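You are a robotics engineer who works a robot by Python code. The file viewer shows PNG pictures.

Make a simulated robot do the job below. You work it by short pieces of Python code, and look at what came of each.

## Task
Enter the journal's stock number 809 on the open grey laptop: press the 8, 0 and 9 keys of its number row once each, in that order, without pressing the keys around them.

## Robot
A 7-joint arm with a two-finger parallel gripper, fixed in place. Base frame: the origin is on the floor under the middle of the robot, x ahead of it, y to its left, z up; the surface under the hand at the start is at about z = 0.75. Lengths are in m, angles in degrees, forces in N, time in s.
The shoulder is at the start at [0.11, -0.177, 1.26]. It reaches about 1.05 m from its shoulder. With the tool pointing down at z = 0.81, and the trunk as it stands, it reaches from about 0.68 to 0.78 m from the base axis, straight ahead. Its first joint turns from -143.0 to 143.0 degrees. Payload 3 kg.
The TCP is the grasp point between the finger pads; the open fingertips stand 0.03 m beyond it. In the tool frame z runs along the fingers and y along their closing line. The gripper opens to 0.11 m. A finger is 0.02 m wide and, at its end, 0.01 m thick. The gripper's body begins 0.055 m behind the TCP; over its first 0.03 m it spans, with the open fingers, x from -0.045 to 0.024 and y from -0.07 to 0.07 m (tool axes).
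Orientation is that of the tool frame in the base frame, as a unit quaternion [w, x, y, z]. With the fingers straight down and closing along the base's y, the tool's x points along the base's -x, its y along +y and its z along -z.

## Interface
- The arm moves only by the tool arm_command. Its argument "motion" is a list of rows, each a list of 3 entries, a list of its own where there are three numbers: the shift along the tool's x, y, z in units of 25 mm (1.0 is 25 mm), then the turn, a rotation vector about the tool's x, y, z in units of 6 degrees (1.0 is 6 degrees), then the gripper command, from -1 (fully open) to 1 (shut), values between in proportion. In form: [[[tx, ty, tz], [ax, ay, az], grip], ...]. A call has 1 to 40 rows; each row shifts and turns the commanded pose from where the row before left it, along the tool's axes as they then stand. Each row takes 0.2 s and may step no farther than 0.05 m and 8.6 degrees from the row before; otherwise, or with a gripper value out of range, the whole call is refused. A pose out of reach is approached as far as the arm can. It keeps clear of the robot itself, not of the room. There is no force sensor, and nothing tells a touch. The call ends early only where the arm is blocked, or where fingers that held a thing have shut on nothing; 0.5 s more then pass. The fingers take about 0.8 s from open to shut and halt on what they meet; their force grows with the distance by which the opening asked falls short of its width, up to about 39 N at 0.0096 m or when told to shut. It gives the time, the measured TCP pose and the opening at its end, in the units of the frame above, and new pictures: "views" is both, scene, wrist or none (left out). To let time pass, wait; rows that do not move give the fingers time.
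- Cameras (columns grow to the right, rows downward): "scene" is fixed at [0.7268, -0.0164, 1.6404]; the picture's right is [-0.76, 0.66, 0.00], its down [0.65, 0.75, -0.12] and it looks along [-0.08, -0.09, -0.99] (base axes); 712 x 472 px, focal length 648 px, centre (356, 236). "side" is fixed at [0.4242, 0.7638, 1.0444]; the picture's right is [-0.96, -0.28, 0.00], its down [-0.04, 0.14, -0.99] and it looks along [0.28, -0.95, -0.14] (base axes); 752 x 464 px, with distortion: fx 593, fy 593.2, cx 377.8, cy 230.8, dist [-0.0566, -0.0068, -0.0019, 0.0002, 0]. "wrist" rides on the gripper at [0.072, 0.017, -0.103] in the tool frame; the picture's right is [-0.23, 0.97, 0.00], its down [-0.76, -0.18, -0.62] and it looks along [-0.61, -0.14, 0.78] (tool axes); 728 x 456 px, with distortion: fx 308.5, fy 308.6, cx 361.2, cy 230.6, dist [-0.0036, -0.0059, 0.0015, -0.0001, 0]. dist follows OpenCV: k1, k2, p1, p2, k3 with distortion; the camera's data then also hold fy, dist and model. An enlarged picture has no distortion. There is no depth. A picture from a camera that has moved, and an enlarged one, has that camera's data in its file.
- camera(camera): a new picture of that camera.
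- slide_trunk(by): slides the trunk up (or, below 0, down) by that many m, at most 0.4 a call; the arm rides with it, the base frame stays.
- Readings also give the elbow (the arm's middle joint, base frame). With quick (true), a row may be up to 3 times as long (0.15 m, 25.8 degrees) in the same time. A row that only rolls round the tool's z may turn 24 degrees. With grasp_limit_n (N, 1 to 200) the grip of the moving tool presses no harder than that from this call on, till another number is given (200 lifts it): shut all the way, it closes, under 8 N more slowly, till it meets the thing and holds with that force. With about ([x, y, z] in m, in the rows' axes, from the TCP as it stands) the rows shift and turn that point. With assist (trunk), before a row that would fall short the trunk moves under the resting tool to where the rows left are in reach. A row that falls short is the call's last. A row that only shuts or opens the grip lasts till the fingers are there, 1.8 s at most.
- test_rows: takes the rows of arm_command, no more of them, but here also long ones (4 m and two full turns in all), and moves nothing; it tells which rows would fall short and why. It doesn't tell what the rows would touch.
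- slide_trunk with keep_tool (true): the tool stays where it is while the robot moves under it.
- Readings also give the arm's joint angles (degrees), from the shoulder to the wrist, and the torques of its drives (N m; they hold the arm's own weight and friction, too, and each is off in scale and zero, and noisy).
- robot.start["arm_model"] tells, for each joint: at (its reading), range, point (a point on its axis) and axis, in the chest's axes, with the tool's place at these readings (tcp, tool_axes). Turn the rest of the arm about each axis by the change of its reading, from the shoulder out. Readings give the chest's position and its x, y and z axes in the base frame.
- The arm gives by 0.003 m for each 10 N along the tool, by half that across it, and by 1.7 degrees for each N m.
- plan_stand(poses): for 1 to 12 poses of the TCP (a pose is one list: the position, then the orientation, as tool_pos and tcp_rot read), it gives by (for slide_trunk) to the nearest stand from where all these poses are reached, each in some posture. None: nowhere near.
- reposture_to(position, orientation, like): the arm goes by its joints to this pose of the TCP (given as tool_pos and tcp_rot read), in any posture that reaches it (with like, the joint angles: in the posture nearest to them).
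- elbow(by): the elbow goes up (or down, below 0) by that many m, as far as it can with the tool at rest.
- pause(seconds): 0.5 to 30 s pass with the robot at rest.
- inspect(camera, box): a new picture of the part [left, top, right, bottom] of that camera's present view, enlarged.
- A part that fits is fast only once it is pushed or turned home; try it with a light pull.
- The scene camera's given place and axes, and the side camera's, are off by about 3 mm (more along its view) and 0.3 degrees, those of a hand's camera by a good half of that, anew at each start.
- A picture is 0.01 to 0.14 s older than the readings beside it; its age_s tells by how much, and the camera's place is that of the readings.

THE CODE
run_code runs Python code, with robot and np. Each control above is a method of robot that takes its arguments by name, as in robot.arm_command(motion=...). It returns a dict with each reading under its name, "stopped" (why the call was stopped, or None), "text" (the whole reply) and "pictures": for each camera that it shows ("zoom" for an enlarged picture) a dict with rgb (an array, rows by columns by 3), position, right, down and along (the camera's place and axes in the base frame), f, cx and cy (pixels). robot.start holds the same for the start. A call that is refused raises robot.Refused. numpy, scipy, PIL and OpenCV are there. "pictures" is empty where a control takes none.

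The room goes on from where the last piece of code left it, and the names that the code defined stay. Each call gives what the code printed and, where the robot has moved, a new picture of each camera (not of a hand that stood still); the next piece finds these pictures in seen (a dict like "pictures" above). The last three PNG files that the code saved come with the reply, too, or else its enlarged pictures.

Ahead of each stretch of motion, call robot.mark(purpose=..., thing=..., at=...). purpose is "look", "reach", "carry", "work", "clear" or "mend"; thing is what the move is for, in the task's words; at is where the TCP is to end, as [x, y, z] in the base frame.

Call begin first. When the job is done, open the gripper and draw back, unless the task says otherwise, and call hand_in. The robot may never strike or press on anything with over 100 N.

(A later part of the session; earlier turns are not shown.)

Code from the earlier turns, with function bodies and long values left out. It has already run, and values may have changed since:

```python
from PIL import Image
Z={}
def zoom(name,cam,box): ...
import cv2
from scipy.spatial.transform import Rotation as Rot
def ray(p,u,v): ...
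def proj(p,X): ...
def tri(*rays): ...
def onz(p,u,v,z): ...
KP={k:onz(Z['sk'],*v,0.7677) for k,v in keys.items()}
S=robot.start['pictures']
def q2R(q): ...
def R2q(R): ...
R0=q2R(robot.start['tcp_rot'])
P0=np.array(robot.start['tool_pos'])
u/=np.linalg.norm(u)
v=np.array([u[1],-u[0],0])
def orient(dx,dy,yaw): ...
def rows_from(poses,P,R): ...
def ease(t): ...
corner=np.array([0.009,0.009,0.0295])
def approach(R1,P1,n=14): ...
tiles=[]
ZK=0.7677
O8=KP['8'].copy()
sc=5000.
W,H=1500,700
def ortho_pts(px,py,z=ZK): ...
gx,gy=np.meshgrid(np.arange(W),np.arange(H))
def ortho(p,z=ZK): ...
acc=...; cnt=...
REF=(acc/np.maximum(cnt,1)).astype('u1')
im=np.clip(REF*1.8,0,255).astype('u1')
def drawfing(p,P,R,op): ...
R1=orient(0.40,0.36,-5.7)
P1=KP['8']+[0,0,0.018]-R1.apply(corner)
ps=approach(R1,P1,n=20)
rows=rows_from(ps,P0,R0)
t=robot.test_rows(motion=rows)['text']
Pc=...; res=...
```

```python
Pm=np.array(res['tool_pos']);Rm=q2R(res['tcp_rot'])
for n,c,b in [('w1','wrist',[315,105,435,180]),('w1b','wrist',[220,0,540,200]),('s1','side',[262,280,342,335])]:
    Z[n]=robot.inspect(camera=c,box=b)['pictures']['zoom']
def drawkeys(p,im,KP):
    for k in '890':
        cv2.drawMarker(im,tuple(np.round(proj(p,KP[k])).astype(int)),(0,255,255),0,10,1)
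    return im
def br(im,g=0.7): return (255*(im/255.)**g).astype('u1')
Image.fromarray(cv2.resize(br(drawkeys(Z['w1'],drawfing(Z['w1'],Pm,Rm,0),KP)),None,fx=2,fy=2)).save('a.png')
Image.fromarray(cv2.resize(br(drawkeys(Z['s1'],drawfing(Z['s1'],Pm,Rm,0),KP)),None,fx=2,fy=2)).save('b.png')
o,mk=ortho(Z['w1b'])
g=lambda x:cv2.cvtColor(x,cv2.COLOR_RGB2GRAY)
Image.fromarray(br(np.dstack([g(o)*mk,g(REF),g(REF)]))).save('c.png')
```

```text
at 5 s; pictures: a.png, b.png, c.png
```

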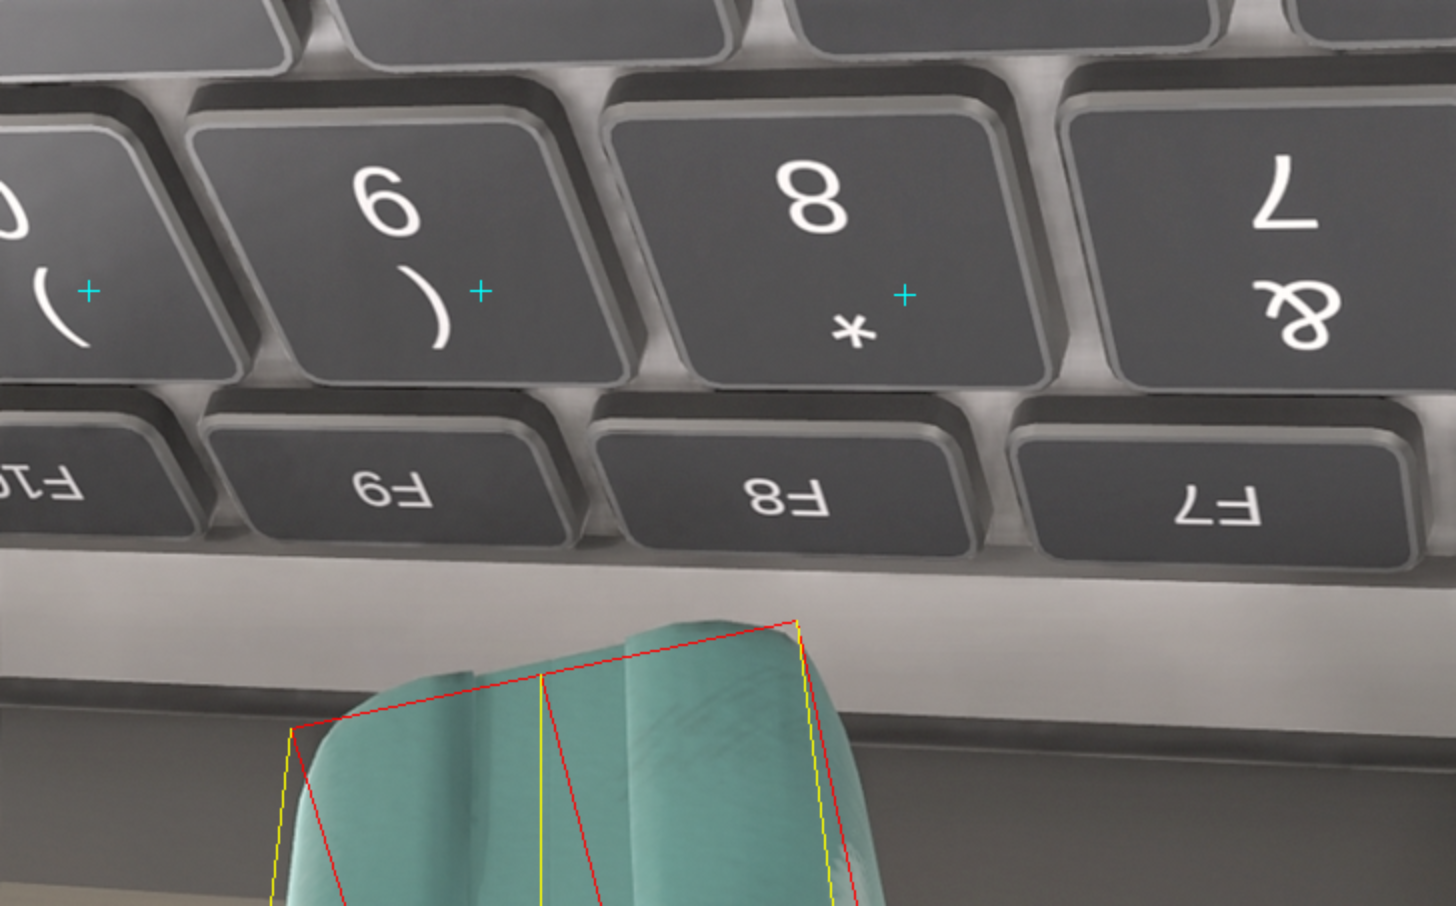

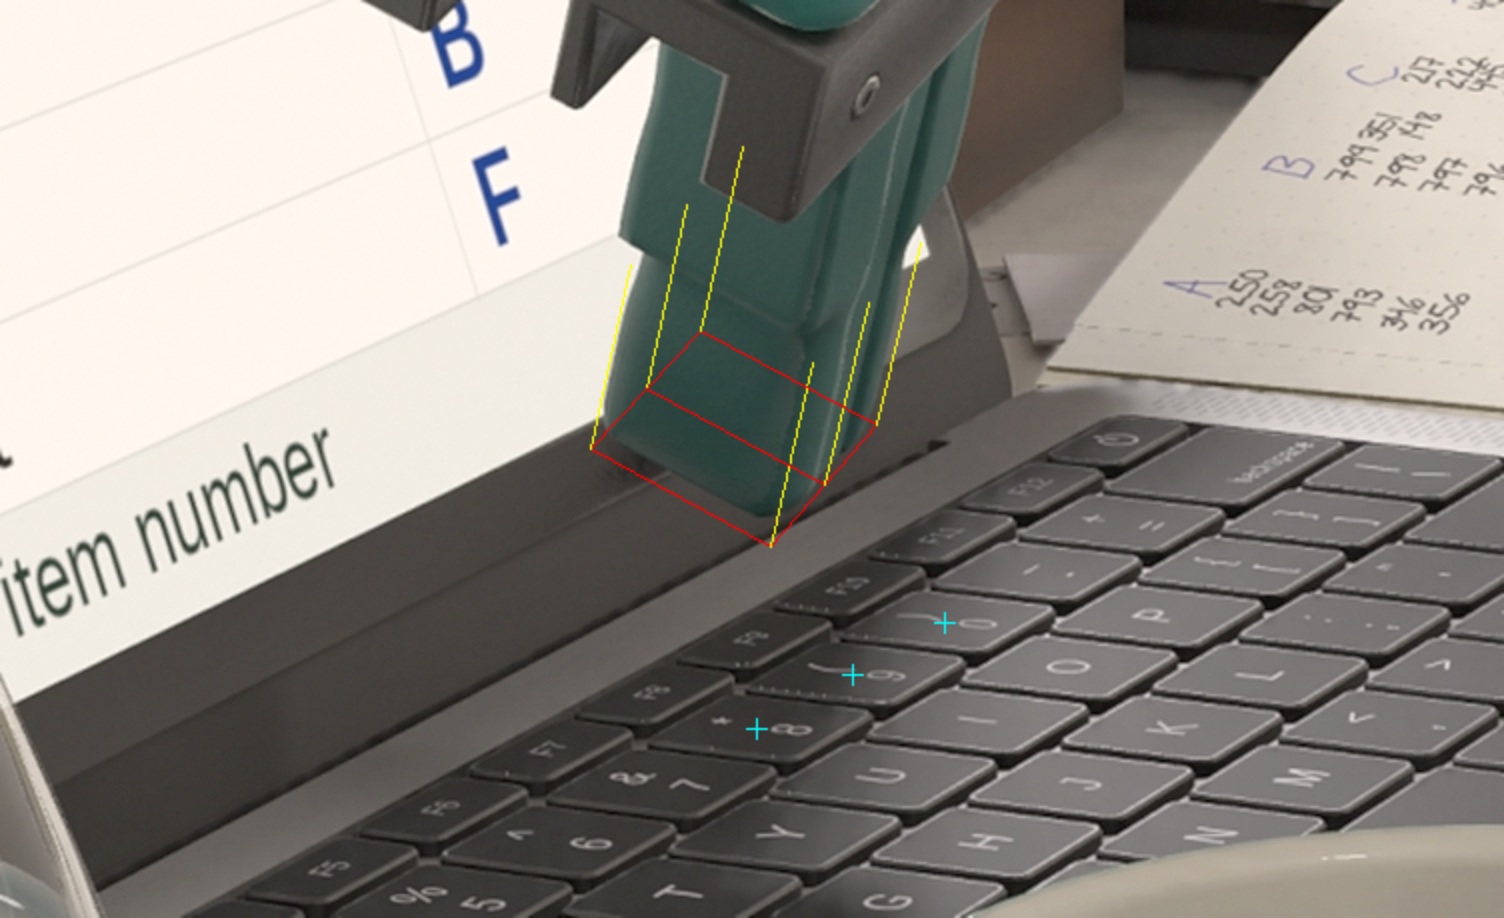

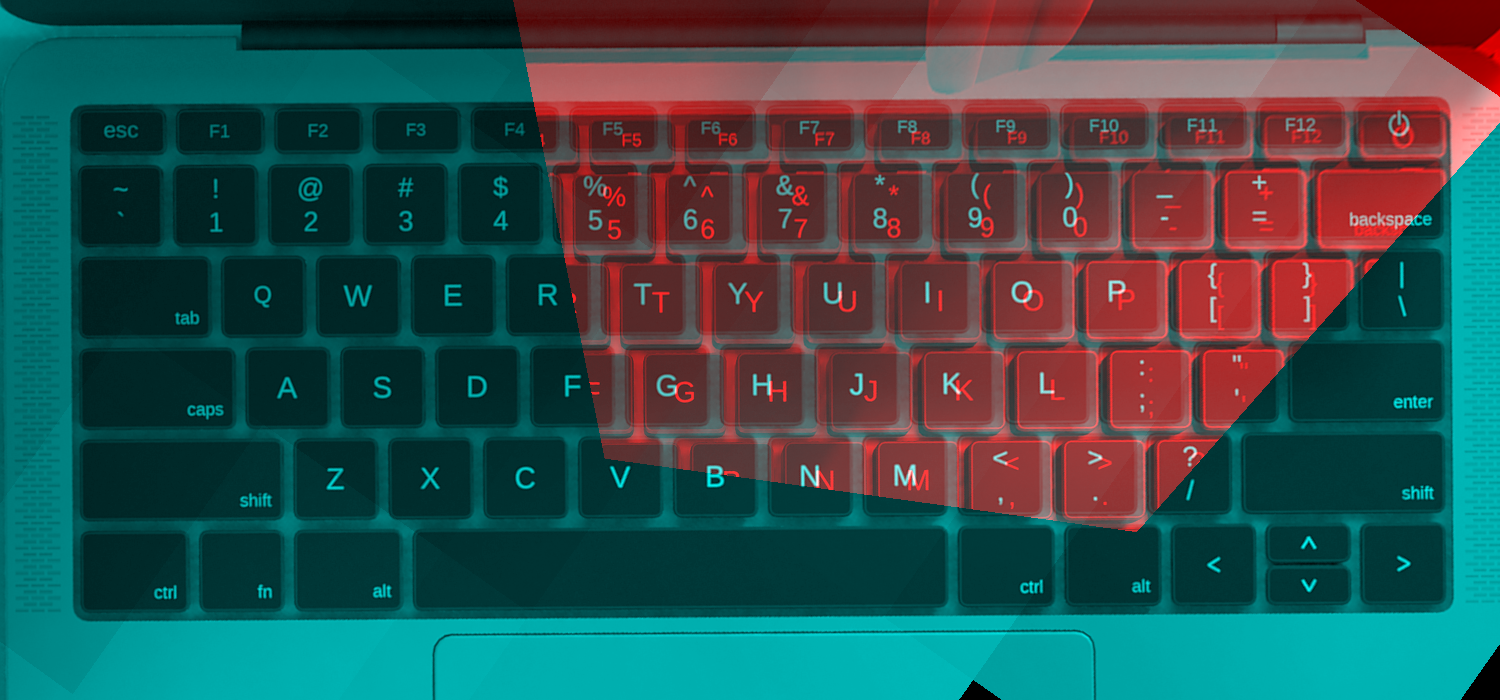

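```python
feat=[(612,129),(710,128),(809,128),(907,127),(1005,126),(1103,126),(1201,125),(1398,124),(595,204),(690,204),(785,203),(880,202),(975,201),(1070,201),(1259,200),
(642,294),(737,294),(832,293),(927,293),(1021,292),(1116,291),(1212,290),(666,386),(761,385),(857,385),(951,384),(1046,383),(904,476),(1000,475),(1095,475),(547,295),(452,295),(572,386),(477,386),(500,204),(405,204),(810,476),(715,477)]
def tophat(x): return cv2.GaussianBlur(cv2.morphologyEx(g(x),cv2.MORPH_TOPHAT,np.ones((11,11),'u1')).astype('f4'),(0,0),1.0)
RT=tophat(REF)
def register(pics,verbose=True):
    obj=[];img=[]
    for p in pics:
        o,mk=ortho(p);T=tophat(o)
        for x,y in feat:
            hw=18;hh=30 if 190<y<215 else 16;s=28
            if not mk[y-hh-s:y+hh+s+1,x-hw-s:x+hw+s+1].all(): continue
            c=cv2.matchTemplate(T[y-hh-s:y+hh+s+1,x-hw-s:x+hw+s+1],RT[y-hh:y+hh+1,x-hw:x+hw+1],cv2.TM_CCOEFF_NORMED)
            _,mx,_,(i,j)=cv2.minMaxLoc(c)
            if mx<0.7 or min(i,j)<1 or max(i,j)>2*s-1: continue
            sub=lambda a,b,c_:0.5*(a-c_)/(a-2*b+c_)
            dx=i-s+sub(*c[j,i-1:i+2]);dy=j-s+sub(*c[j-1:j+2,i])
            X=ortho_pts([x+dx],[y+dy])[0]-p['position']
            img.append([X@p['right']/(X@p['along']),X@p['down']/(X@p['along'])]);obj.append(ortho_pts([x],[y])[0])
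    obj=np.array(obj);img=np.array(img);p=pics[0]
    Rcw=np.array([p['right'],p['down'],p['along']]);rv=cv2.Rodrigues(Rcw)[0];tv=(-Rcw@p['position']).reshape(3,1)
    keep=np.ones(len(obj),bool)
    for it in range(3):
        ok,rv,tv=cv2.solvePnP(obj[keep],img[keep],np.eye(3),None,rv,tv,True)
        e=np.linalg.norm(cv2.projectPoints(obj,rv,tv,np.eye(3),None)[0].reshape(-1,2)-img,axis=1)
        keep=e<3*np.median(e)
    Rn=cv2.Rodrigues(rv)[0];pos=(-Rn.T@tv).ravel()
    if verbose: print(keep.sum(),len(obj),'err',np.median(e),'dpos',pos-p['position'],'drot',Rot.from_matrix(Rn.T@Rcw).as_rotvec(degrees=True))
    return dict(position=pos,right=Rn[0],down=Rn[1],along=Rn[2])
wp=[robot.inspect(camera='wrist',box=b)['pictures']['zoom'] for b in ([200,0,460,165],[380,0,650,170])]
cw=register(wp+[Z['w1b']])
w1={**Z['w1'],**cw}
X,e=tri(ray(w1,745/2,622/2),ray(Z['s1'],768/2,517/2))
print('corner',X,e,'rel to 8 (u,v,z)',(X-KP['8'])@u,(X-KP['8'])@v,X[2]-ZK)
# model-based
Rd=np.array([cw['right'],cw['down'],cw['along']]).T@np.array([Z['w1'][k] for k in('right','down','along')])
for c in ([.01,.01,.03],[.0085,.008,.0297]):
    Xm=cw['position']+Rd@(Pm+Rm.apply(c)-Z['w1']['position']);print(c,Xm,Xm-KP['8'],'kin',Pm+Rm.apply(c)-KP['8'])
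```

```text
61 61 err 0.00012361187914394992 dpos [0.0003 0.0036 0.0019] drot [-0.0001 -0.0286  0.0232]
corner [ 0.7874 -0.0645  0.7893] [np.float64(0.00018920678496358765), np.float64(0.00018920678496344727)] rel to 8 (u,v,z) 0.002779996844558293 -0.003548741560964503 0.021556622570850337
[0.01, 0.01, 0.03] [ 0.7888 -0.0633  0.7878] [-0.0018  0.0044  0.0201] kin [-0.0022  0.0007  0.0182]
[0.0085, 0.008, 0.0297] [ 0.7897 -0.065   0.7894] [-0.0009  0.0026  0.0217] kin [-0.0012 -0.0011  0.0198]
at 5 s; pictures: 033_zoom.png, 034_zoom.png
```

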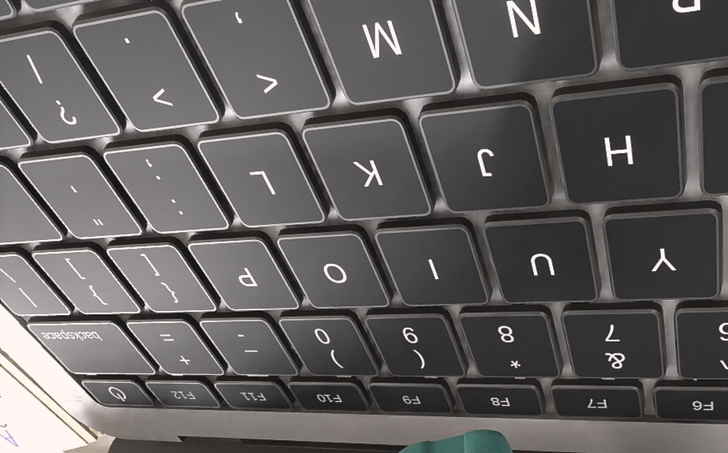

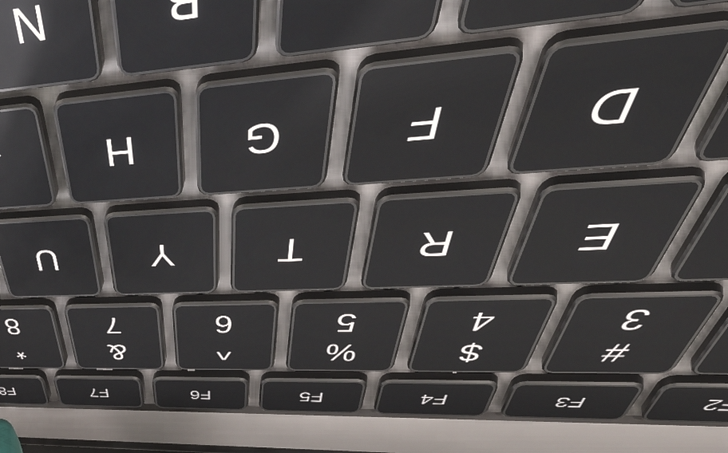

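```python
def go(offsets,purpose,thing,grip=1):
    global Pc,res
    ps=[(Pc+np.array(o),R1,grip) for o in offsets]
    robot.mark(purpose=purpose,thing=thing,at=[float(x) for x in ps[-1][0]])
    res=robot.arm_command(motion=rows_from(ps,Pc,R1))
    Pc=ps[-1][0]
    print(res['stopped'],res['time_s'],'meas',res['tool_pos'],res['tcp_rot'],'cmd',Pc,res['joint torques'])
ez=np.array([0,0,1.])
cam_c=np.array([cw['right'],cw['down'],cw['along']])@(X+0.0005*v-cw['position'])
def measure(key):
    wp=[robot.inspect(camera='wrist',box=b)['pictures']['zoom'] for b in ([200,20,460,185],[360,20,630,190])]
    c=register(wp)
    Y=c['position']+np.array([c['right'],c['down'],c['along']]).T@cam_c
    d=Y-KP[key];print('corner rel to',key,'u,v,z mm',np.array([d@u,d@v,d[2]])*1000)
    a=robot.inspect(camera='wrist',box=[315,115,435,190])['pictures']['zoom']
    b=robot.inspect(camera='side',box=[262,280,342,335])['pictures']['zoom']
    im=b['rgb'].copy();cv2.drawMarker(im,tuple(np.round(proj(b,Y)).astype(int)),(255,0,0),0,8,1)
    Image.fromarray(br(np.hstack([a['rgb'][:453],im[:453]]))).save('a.png')
    s=robot.inspect(camera='side',box=[160,190,340,350])['pictures']['zoom']
    s2=robot.inspect(camera='scene',box=[120,255,360,472])['pictures']['zoom']
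    Image.fromarray(np.hstack([s['rgb'][:459],s2['rgb'][13:]])).save('b.png')
    return Y
d=-0.0013*u+0.0015*v-0.0135*ez
go([d*ease(i/4) for i in range(1,5)],'reach','8 key of the laptop')
Y=measure('8')
```

```text
None 6.1 meas [0.7871, -0.0655, 0.8047] [0.198, 0.047, 0.959, -0.198] cmd [ 0.788  -0.0657  0.8039] [0.04, 9.75, 3.08, 8.22, -0.74, 0.29, 0.14]
33 33 err 0.00022906061460151582 dpos [-0.0007  0.0019  0.0033] drot [-0.0462 -0.0491  0.0908]
corner rel to 8 u,v,z mm [ 0.9068 -1.3482  8.5569]
at 6 s; pictures: scene, wrist, side, a.png, b.png
```

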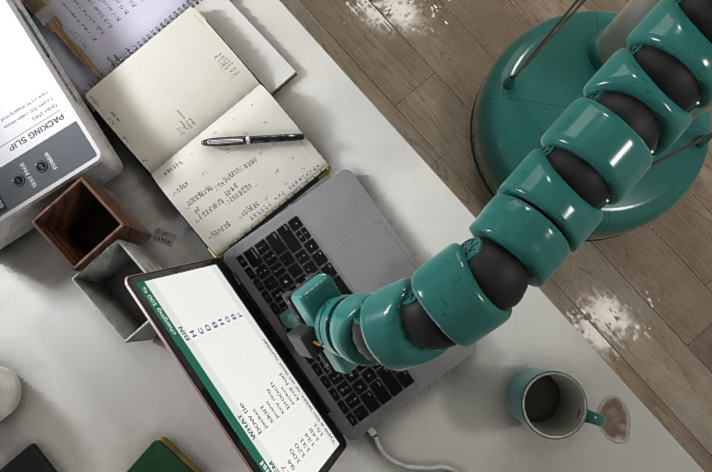

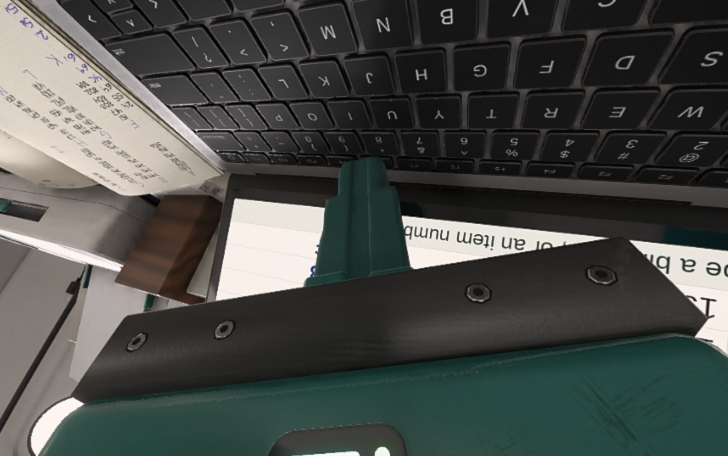

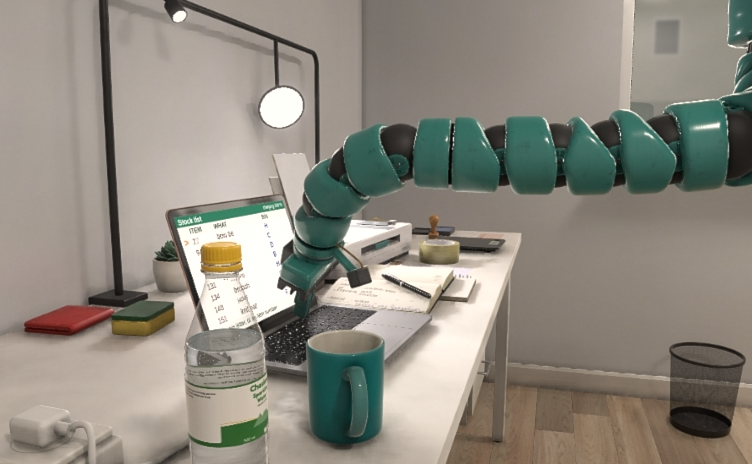

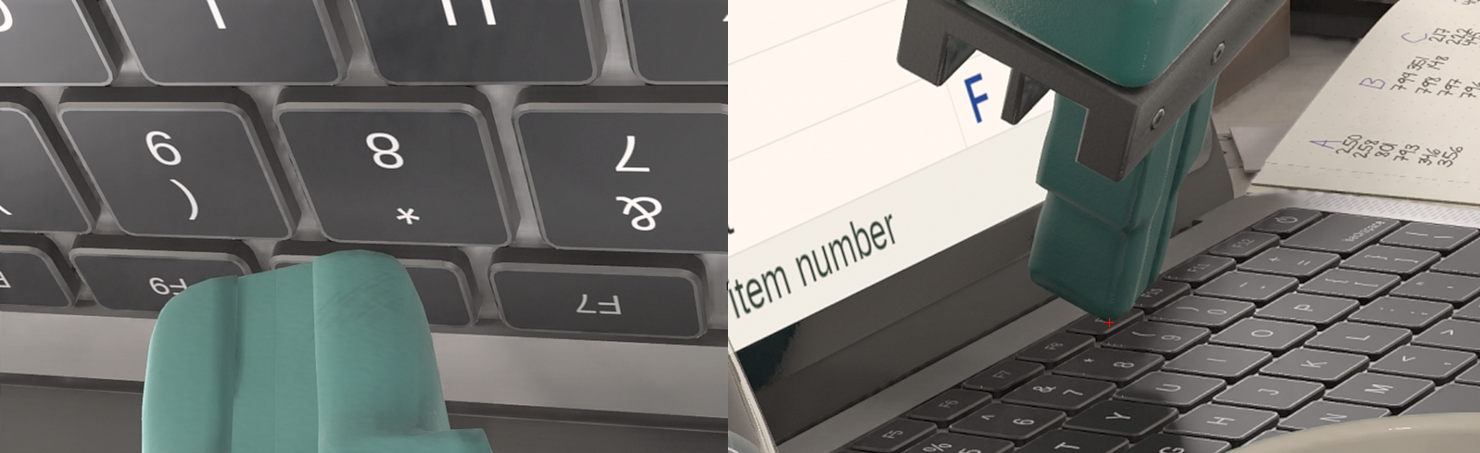

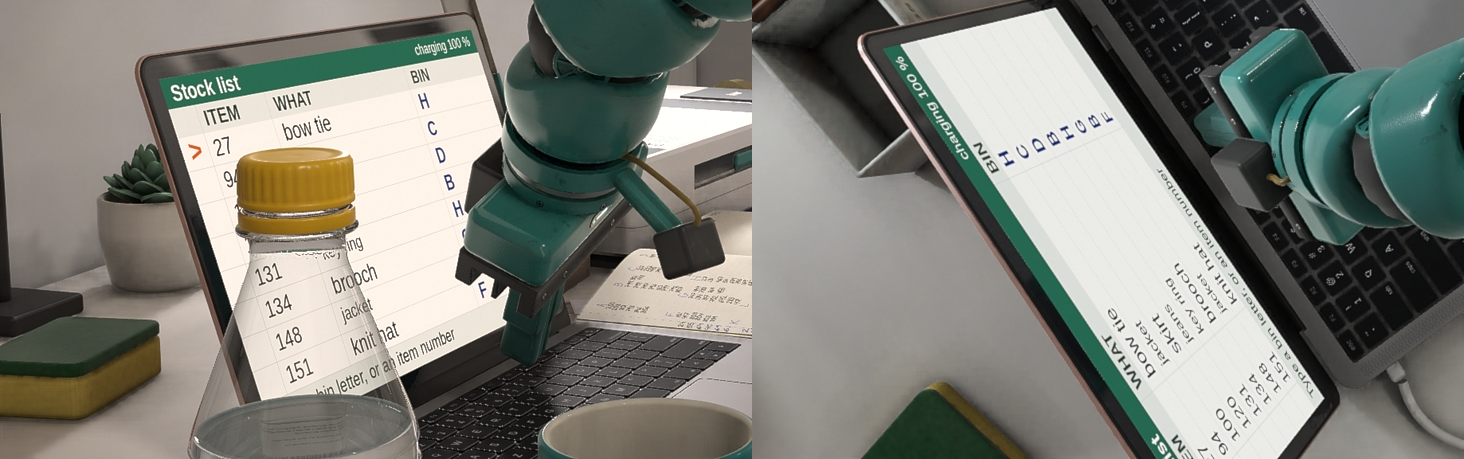

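```python
def press(key,Y,depth=0.0023,lift=True):
    d=Y-KP[key];gap=d[2]
    lat=(0.0018-d@u)*u+(-0.0015-d@v)*v
    o=[lat*0.6-ez*gap*0.45,lat-ez*(gap-0.001),lat-ez*(gap+depth*0.55),lat-ez*(gap+depth),lat-ez*(gap+depth)]
    if lift: o+=[lat-ez*(gap-0.004),lat-ez*(gap-0.009)]
    go(o,'work',key+' key of the laptop')
press('8',Y)
Y=measure('8')
```

```text
None 7.9 meas [0.7876, -0.0647, 0.8065] [0.198, 0.046, 0.959, -0.198] cmd [ 0.7879 -0.0648  0.8043] [0.78, 9.35, 2.24, 7.01, -0.76, 0.27, 0.09]
26 26 err 0.00027328151824460966 dpos [0.0012 0.0019 0.0038] drot [0.0684 0.0674 0.0498]
corner rel to 8 u,v,z mm [ 1.0821 -0.9884  9.2262]
at 8 s; pictures: scene, wrist, side, a.png, b.png
```

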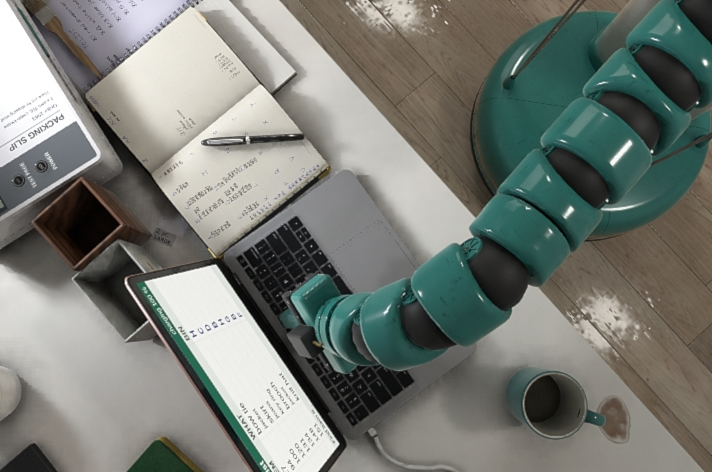

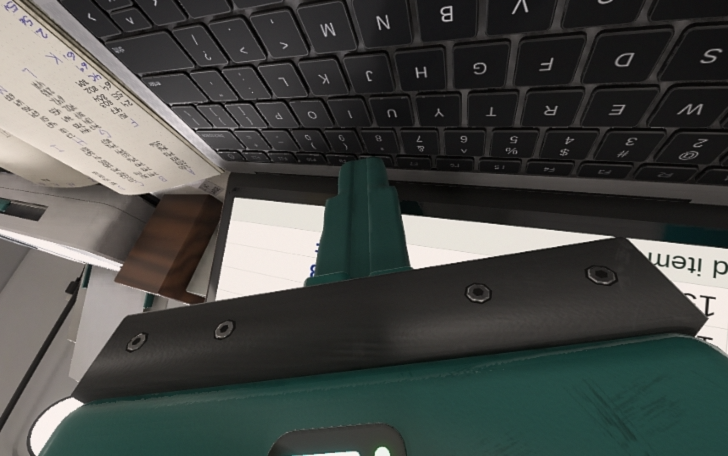

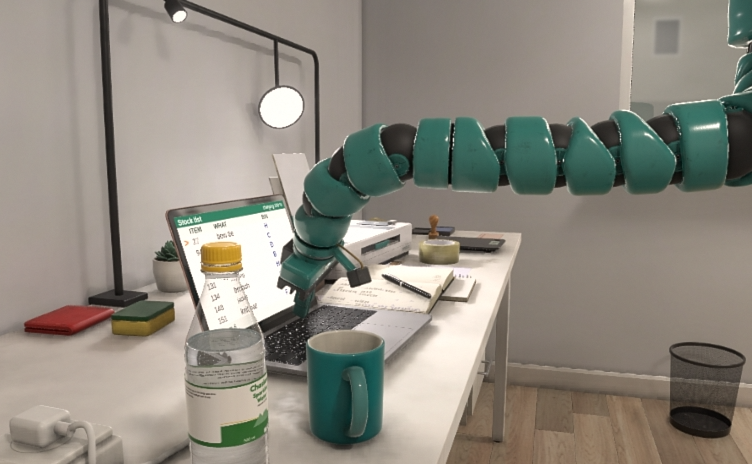

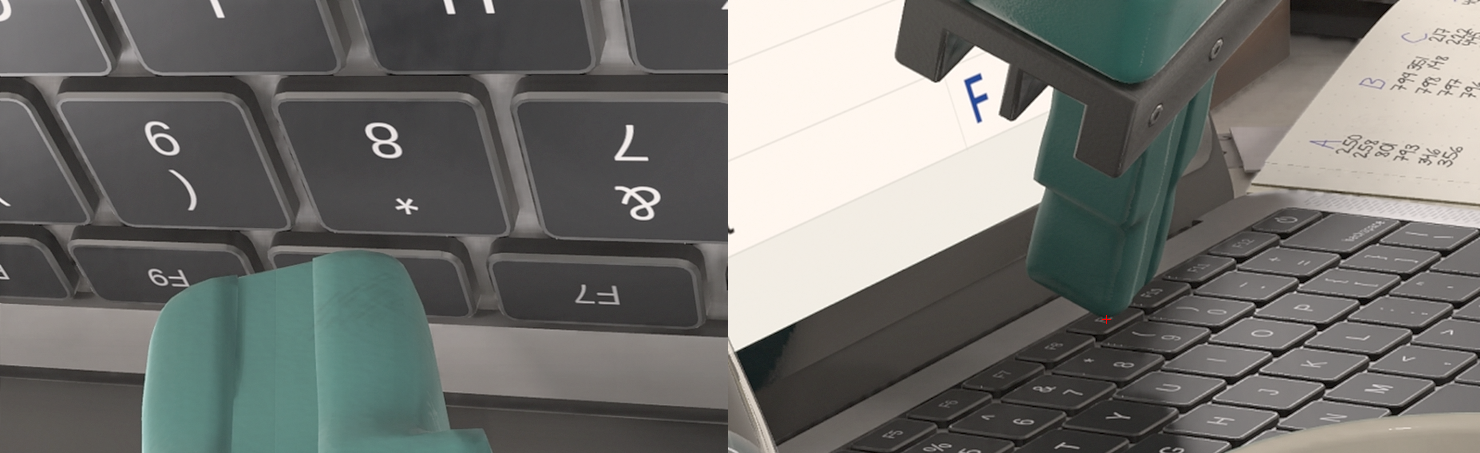

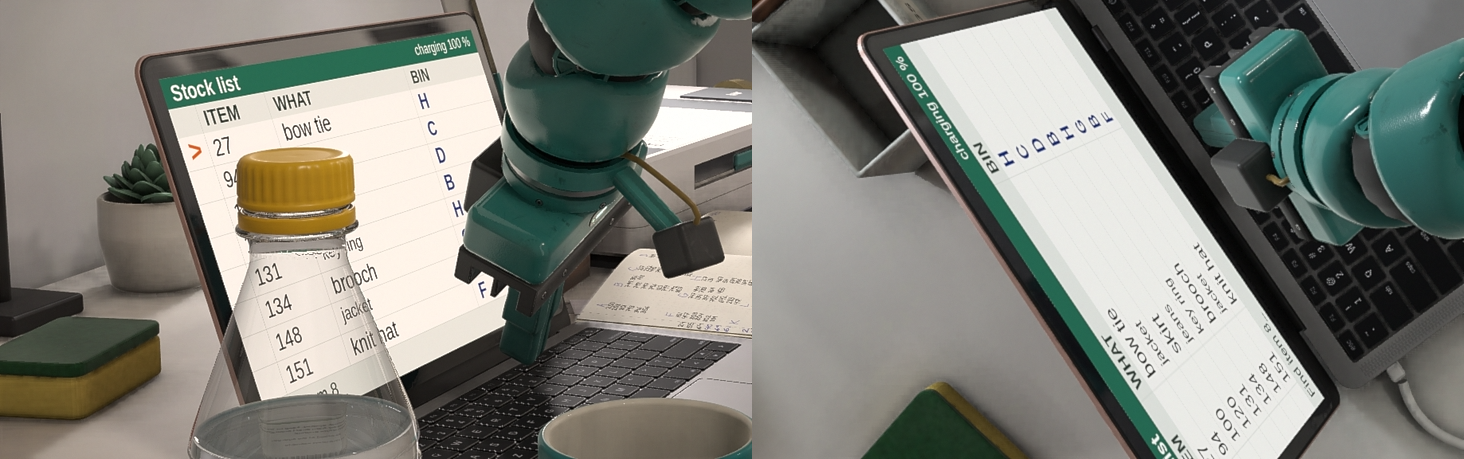

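```python
KP['9']=ortho_pts([975],[200])[0];KP['0']=ortho_pts([1069.5],[200])[0]
def over(key,Y,n):
    d=KP[key]+0.0018*u-0.0015*v-Y; d[2]=0
    go([d*ease(i/n) for i in range(1,n+1)],'reach',key+' key of the laptop')
    Y=measure(key); e=Y-KP[key]
    return Y,(abs(e@u-0.0018)<0.003 and abs(e@v+0.0015)<0.003 and 0.006<e[2]<0.012)
Y,ok=over('0',Y,4)
if ok:
    press('0',Y)
    Y=measure('0')
```

```text
None 9.0 meas [0.7837, -0.1021, 0.8064] [0.199, 0.046, 0.959, -0.196] cmd [ 0.7837 -0.1018  0.8043] [0.33, 7.98, 2.55, 7.93, -0.68, 0.23, 0.14]
26 26 err 0.00020165326259724813 dpos [-0.0015  0.0023  0.0031] drot [-0.0817 -0.138   0.0851]
corner rel to 0 u,v,z mm [ 2.3114 -0.917   9.4623]
None 11.0 meas [0.7828, -0.1033, 0.806] [0.199, 0.045, 0.959, -0.197] cmd [ 0.783  -0.1022  0.8039] [1.21, 7.91, 2.73, 6.74, -0.68, 0.3, 0.12]
20 20 err 0.00020662503489358232 dpos [0.001  0.0038 0.0035] drot [-0.0699 -0.0169  0.0899]
corner rel to 0 u,v,z mm [ 2.1945 -2.0693  8.7216]
at 11 s; pictures: scene, wrist, side, a.png, b.png
```

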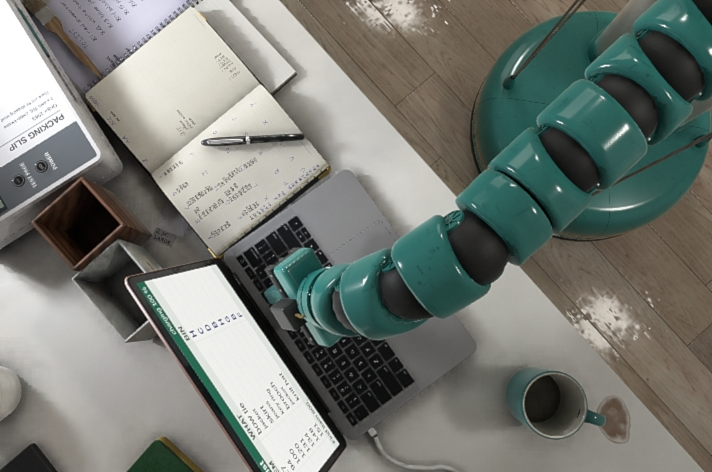

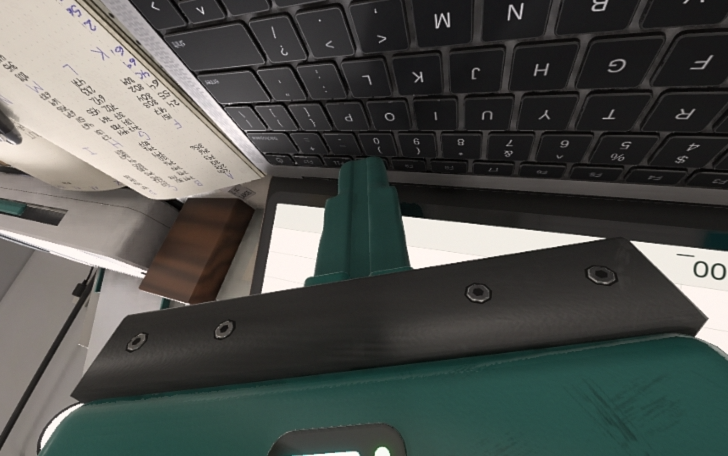

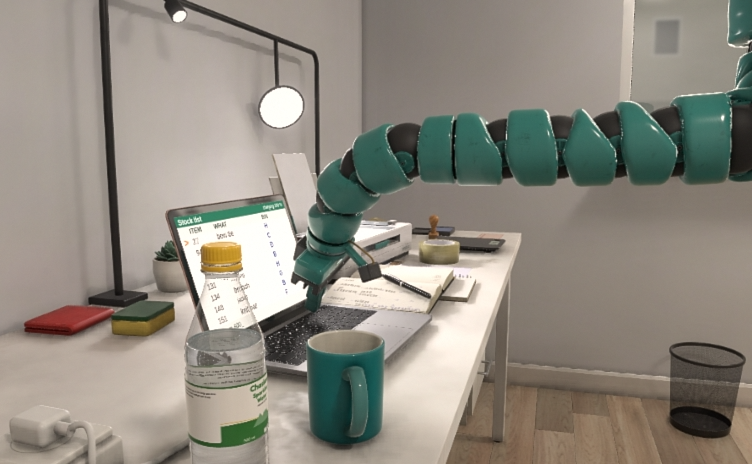

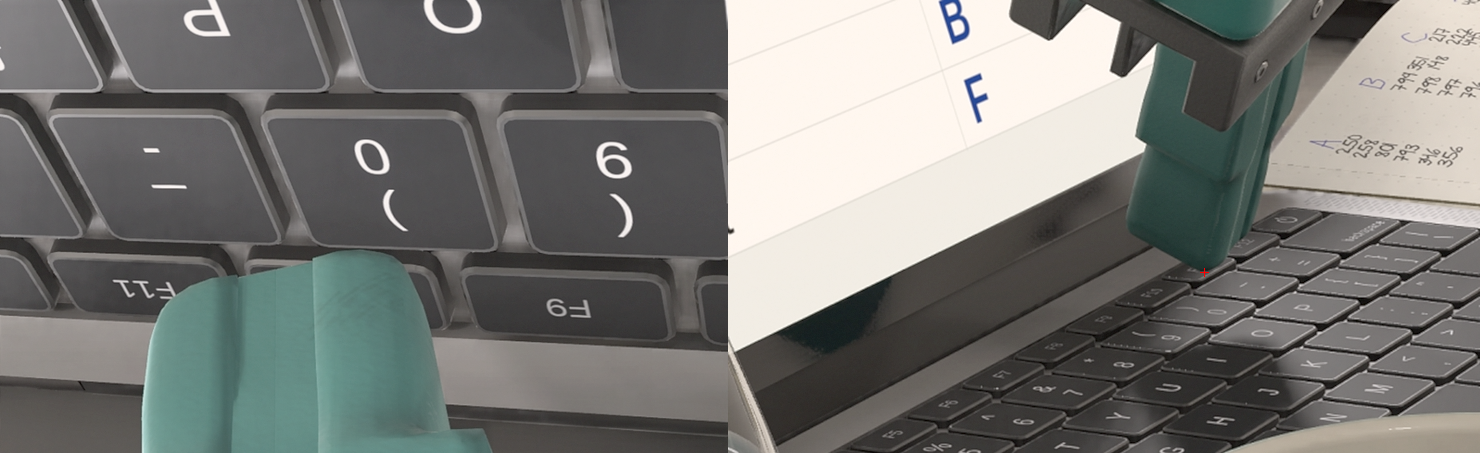

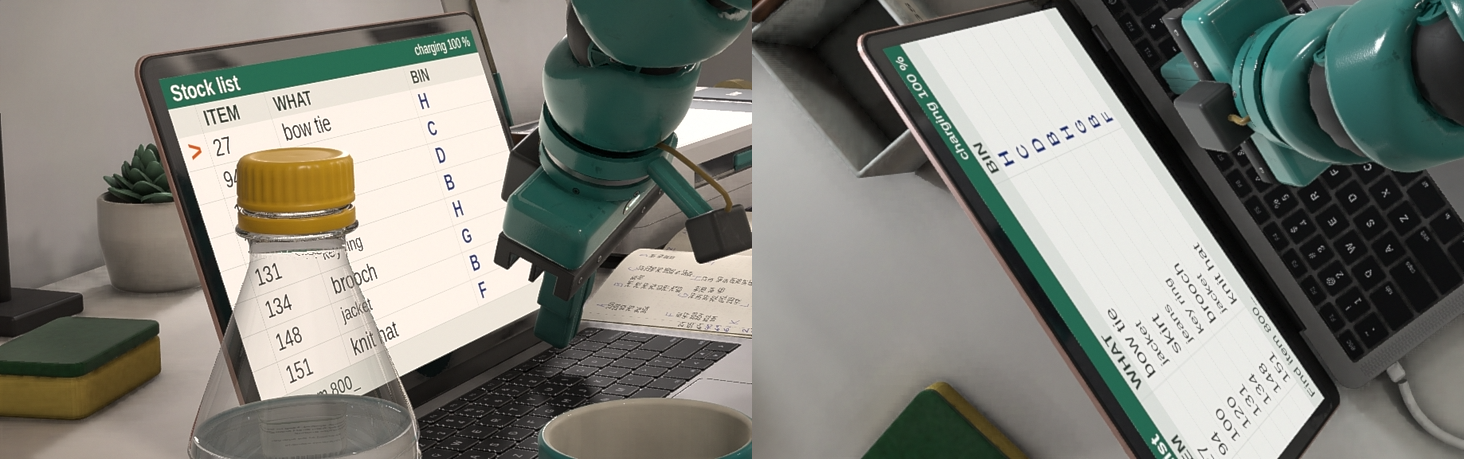

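```python
a=robot.inspect(camera='scene',box=[270,380,370,460])['pictures']['zoom']
Image.fromarray(a['rgb']).rotate(-125,expand=True,resample=Image.BICUBIC).save('a.png')
b=robot.inspect(camera='side',box=[190,290,290,350])['pictures']['zoom']
Image.fromarray(b['rgb']).save('b.png')
c=robot.inspect(camera='wrist',box=[290,95,490,200])['pictures']['zoom']
Image.fromarray(br(c['rgb'])).save('c.png')
```

```text
at 11 s; pictures: a.png, b.png, c.png
```

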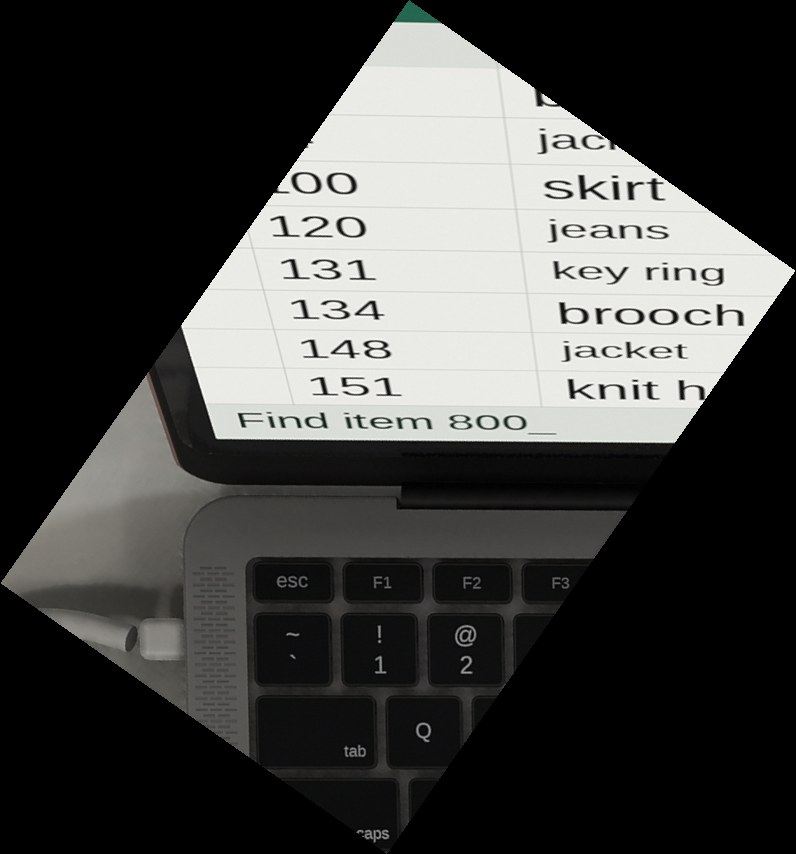

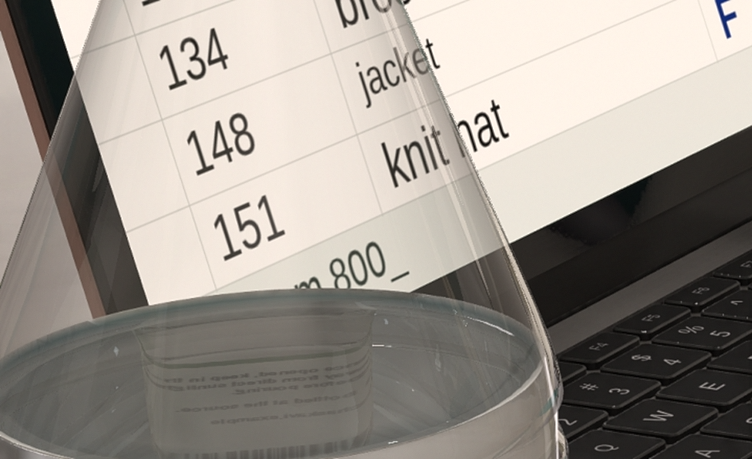

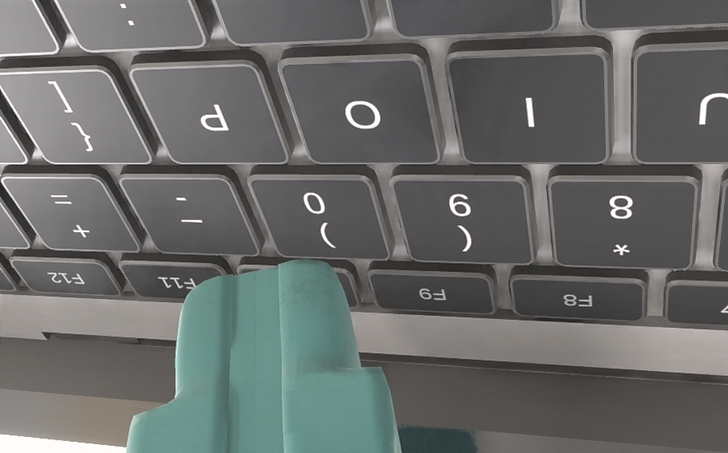

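```python
def tap(key,Y,depth=0.0021):
    d=Y-KP[key];gap=d[2]
    lat=(0.0018-d@u)*u+(-0.0015-d@v)*v
    go([lat*0.6-ez*(gap-0.006),lat-ez*(gap-0.003),lat-ez*(gap+depth),lat-ez*(gap+depth),lat-ez*(gap-0.008),lat-ez*(gap-0.012)],'work',key+' key of the laptop')
Y,ok=over('9',Y,3)
if ok:
    tap('9',Y)
    Y=measure('9')
a=robot.inspect(camera='scene',box=[260,365,370,460])['pictures']['zoom']
Image.fromarray(a['rgb']).rotate(-125,expand=True,resample=Image.BICUBIC).save('c.png')
```

```text
None 12.1 meas [0.784, -0.0844, 0.805] [0.198, 0.046, 0.959, -0.197] cmd [ 0.7855 -0.0838  0.8039] [0.37, 9.14, 2.57, 8.17, -0.75, 0.25, 0.11]
29 29 err 0.0001899681959601949 dpos [-0.0006  0.0025  0.003 ] drot [-0.0702 -0.0079  0.0638]
corner rel to 9 u,v,z mm [ 2.2799 -2.6418  8.0986]
None 13.6 meas [0.786, -0.085, 0.8082] [0.199, 0.045, 0.959, -0.197] cmd [ 0.7866 -0.0844  0.8078] [1.2, 8.65, 2.62, 7.26, -0.76, 0.36, 0.14]
30 30 err 0.00021961855970783714 dpos [0.0002 0.0025 0.0038] drot [ 0.0486 -0.0502  0.1288]
corner rel to 9 u,v,z mm [ 2.0457 -0.9363 12.2099]
at 14 s; pictures: scene, wrist, side, a.png, b.png, c.png
```

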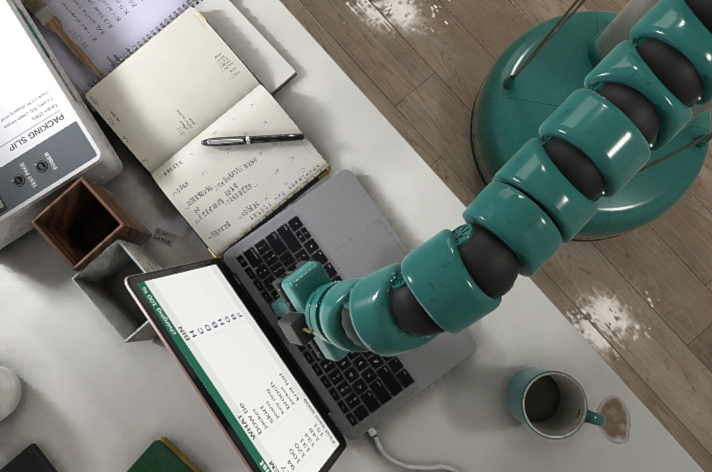

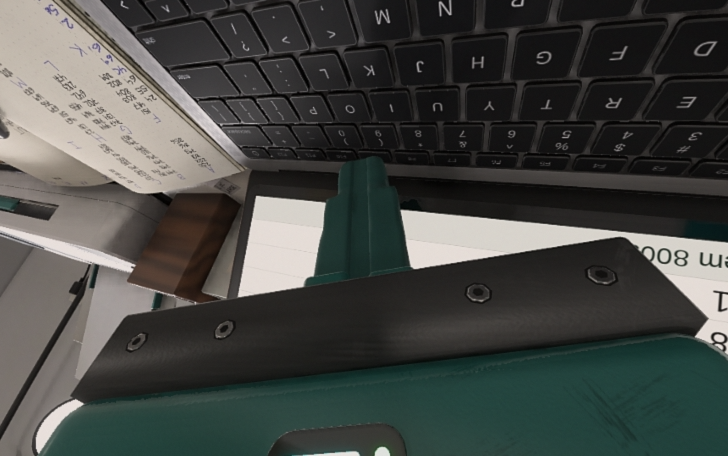

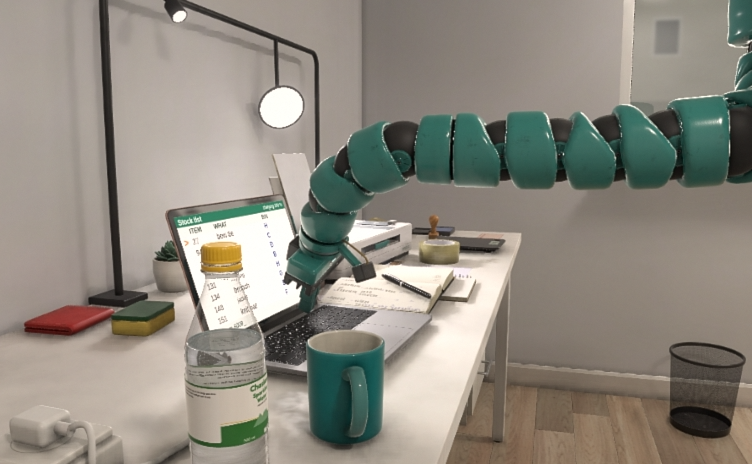

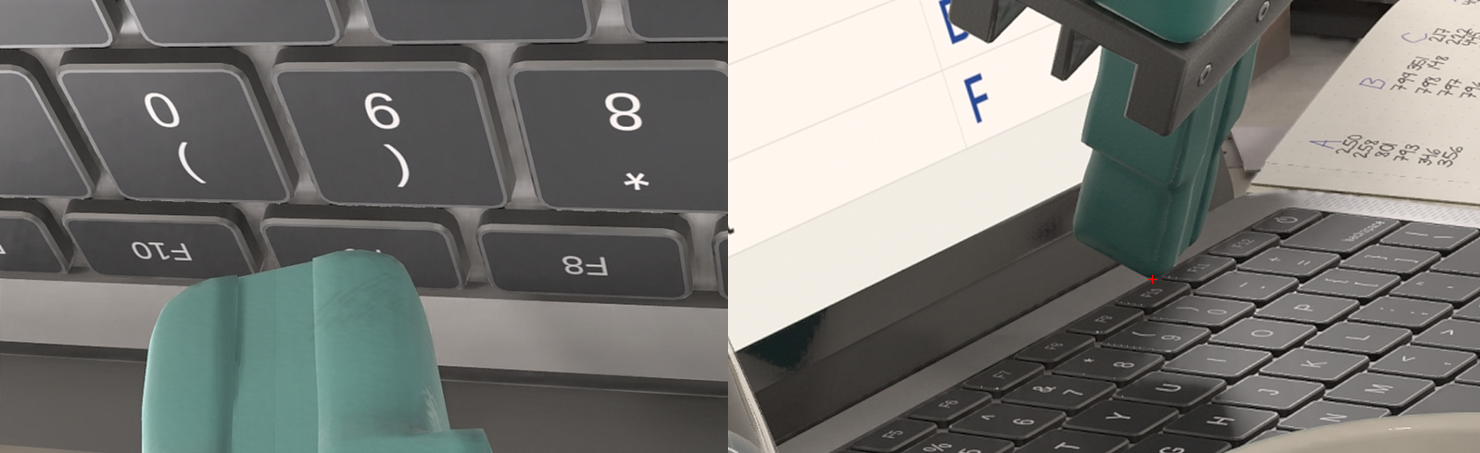

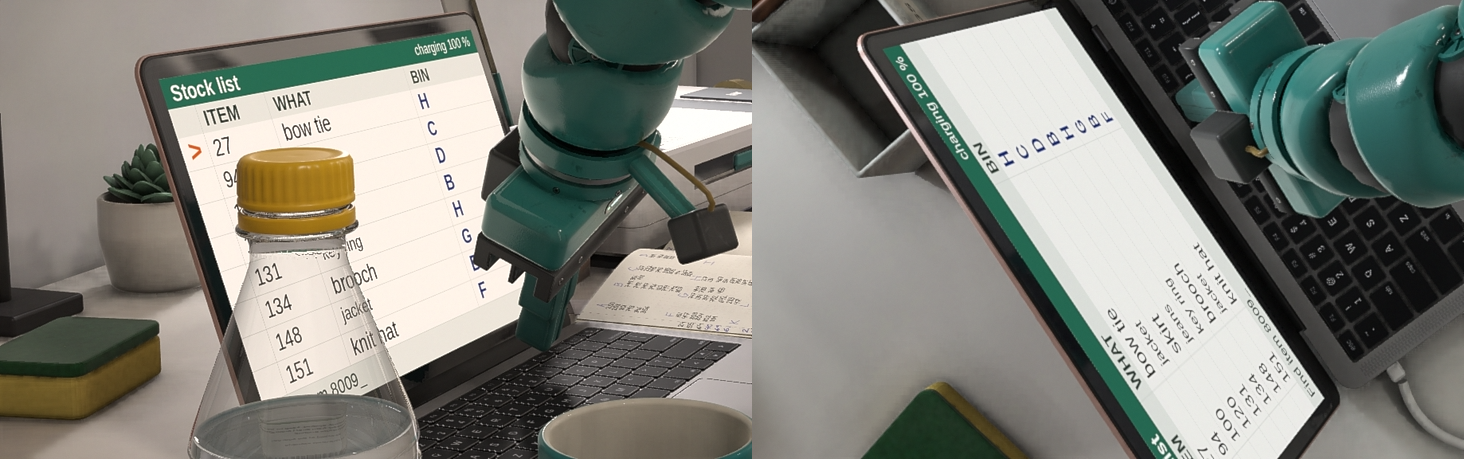

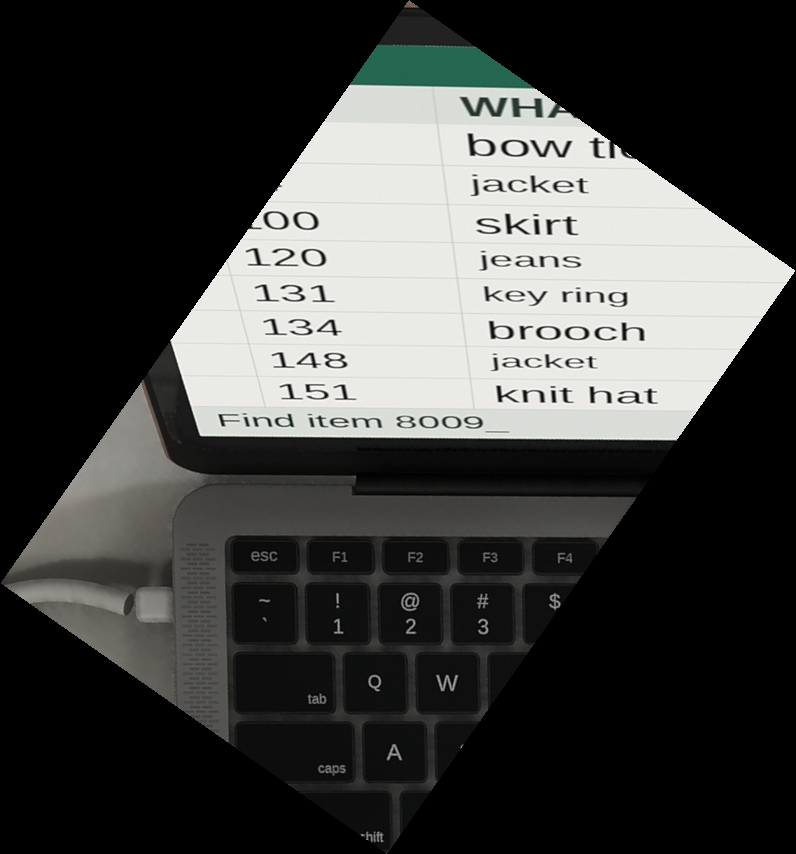

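```python
d=np.array([-0.07,0.04,0.13]);n=8
gr=[1,1,1,1,0.5,0,-0.5,-1]
ps=[(Pc+d*ease(i/n),R1,gr[i-1]) for i in range(1,n+1)]
rows=rows_from(ps,Pc,R1)
t=robot.test_rows(motion=rows)['text'];print(t)
if t.startswith('every row'):
    robot.mark(purpose='clear',thing='laptop',at=[float(x) for x in ps[-1][0]])
    res=robot.arm_command(motion=rows);Pc=ps[-1][0];print(res['text'])
a=robot.inspect(camera='scene',box=[200,200,440,465])['pictures']['zoom']
Image.fromarray(a['rgb']).rotate(-125,expand=True,resample=Image.BICUBIC).save('c.png')
```

```text
would fall short: row 8 (row 8: joint 3, 6 at its end (1 is at the shoulder); short by 0.007 m and 0.0 degrees; another posture of the arm reaches the last pose; with assist the robot looks for a place from which the rows are in reach)
at 14 s; pictures: scene, wrist, side, c.png
```

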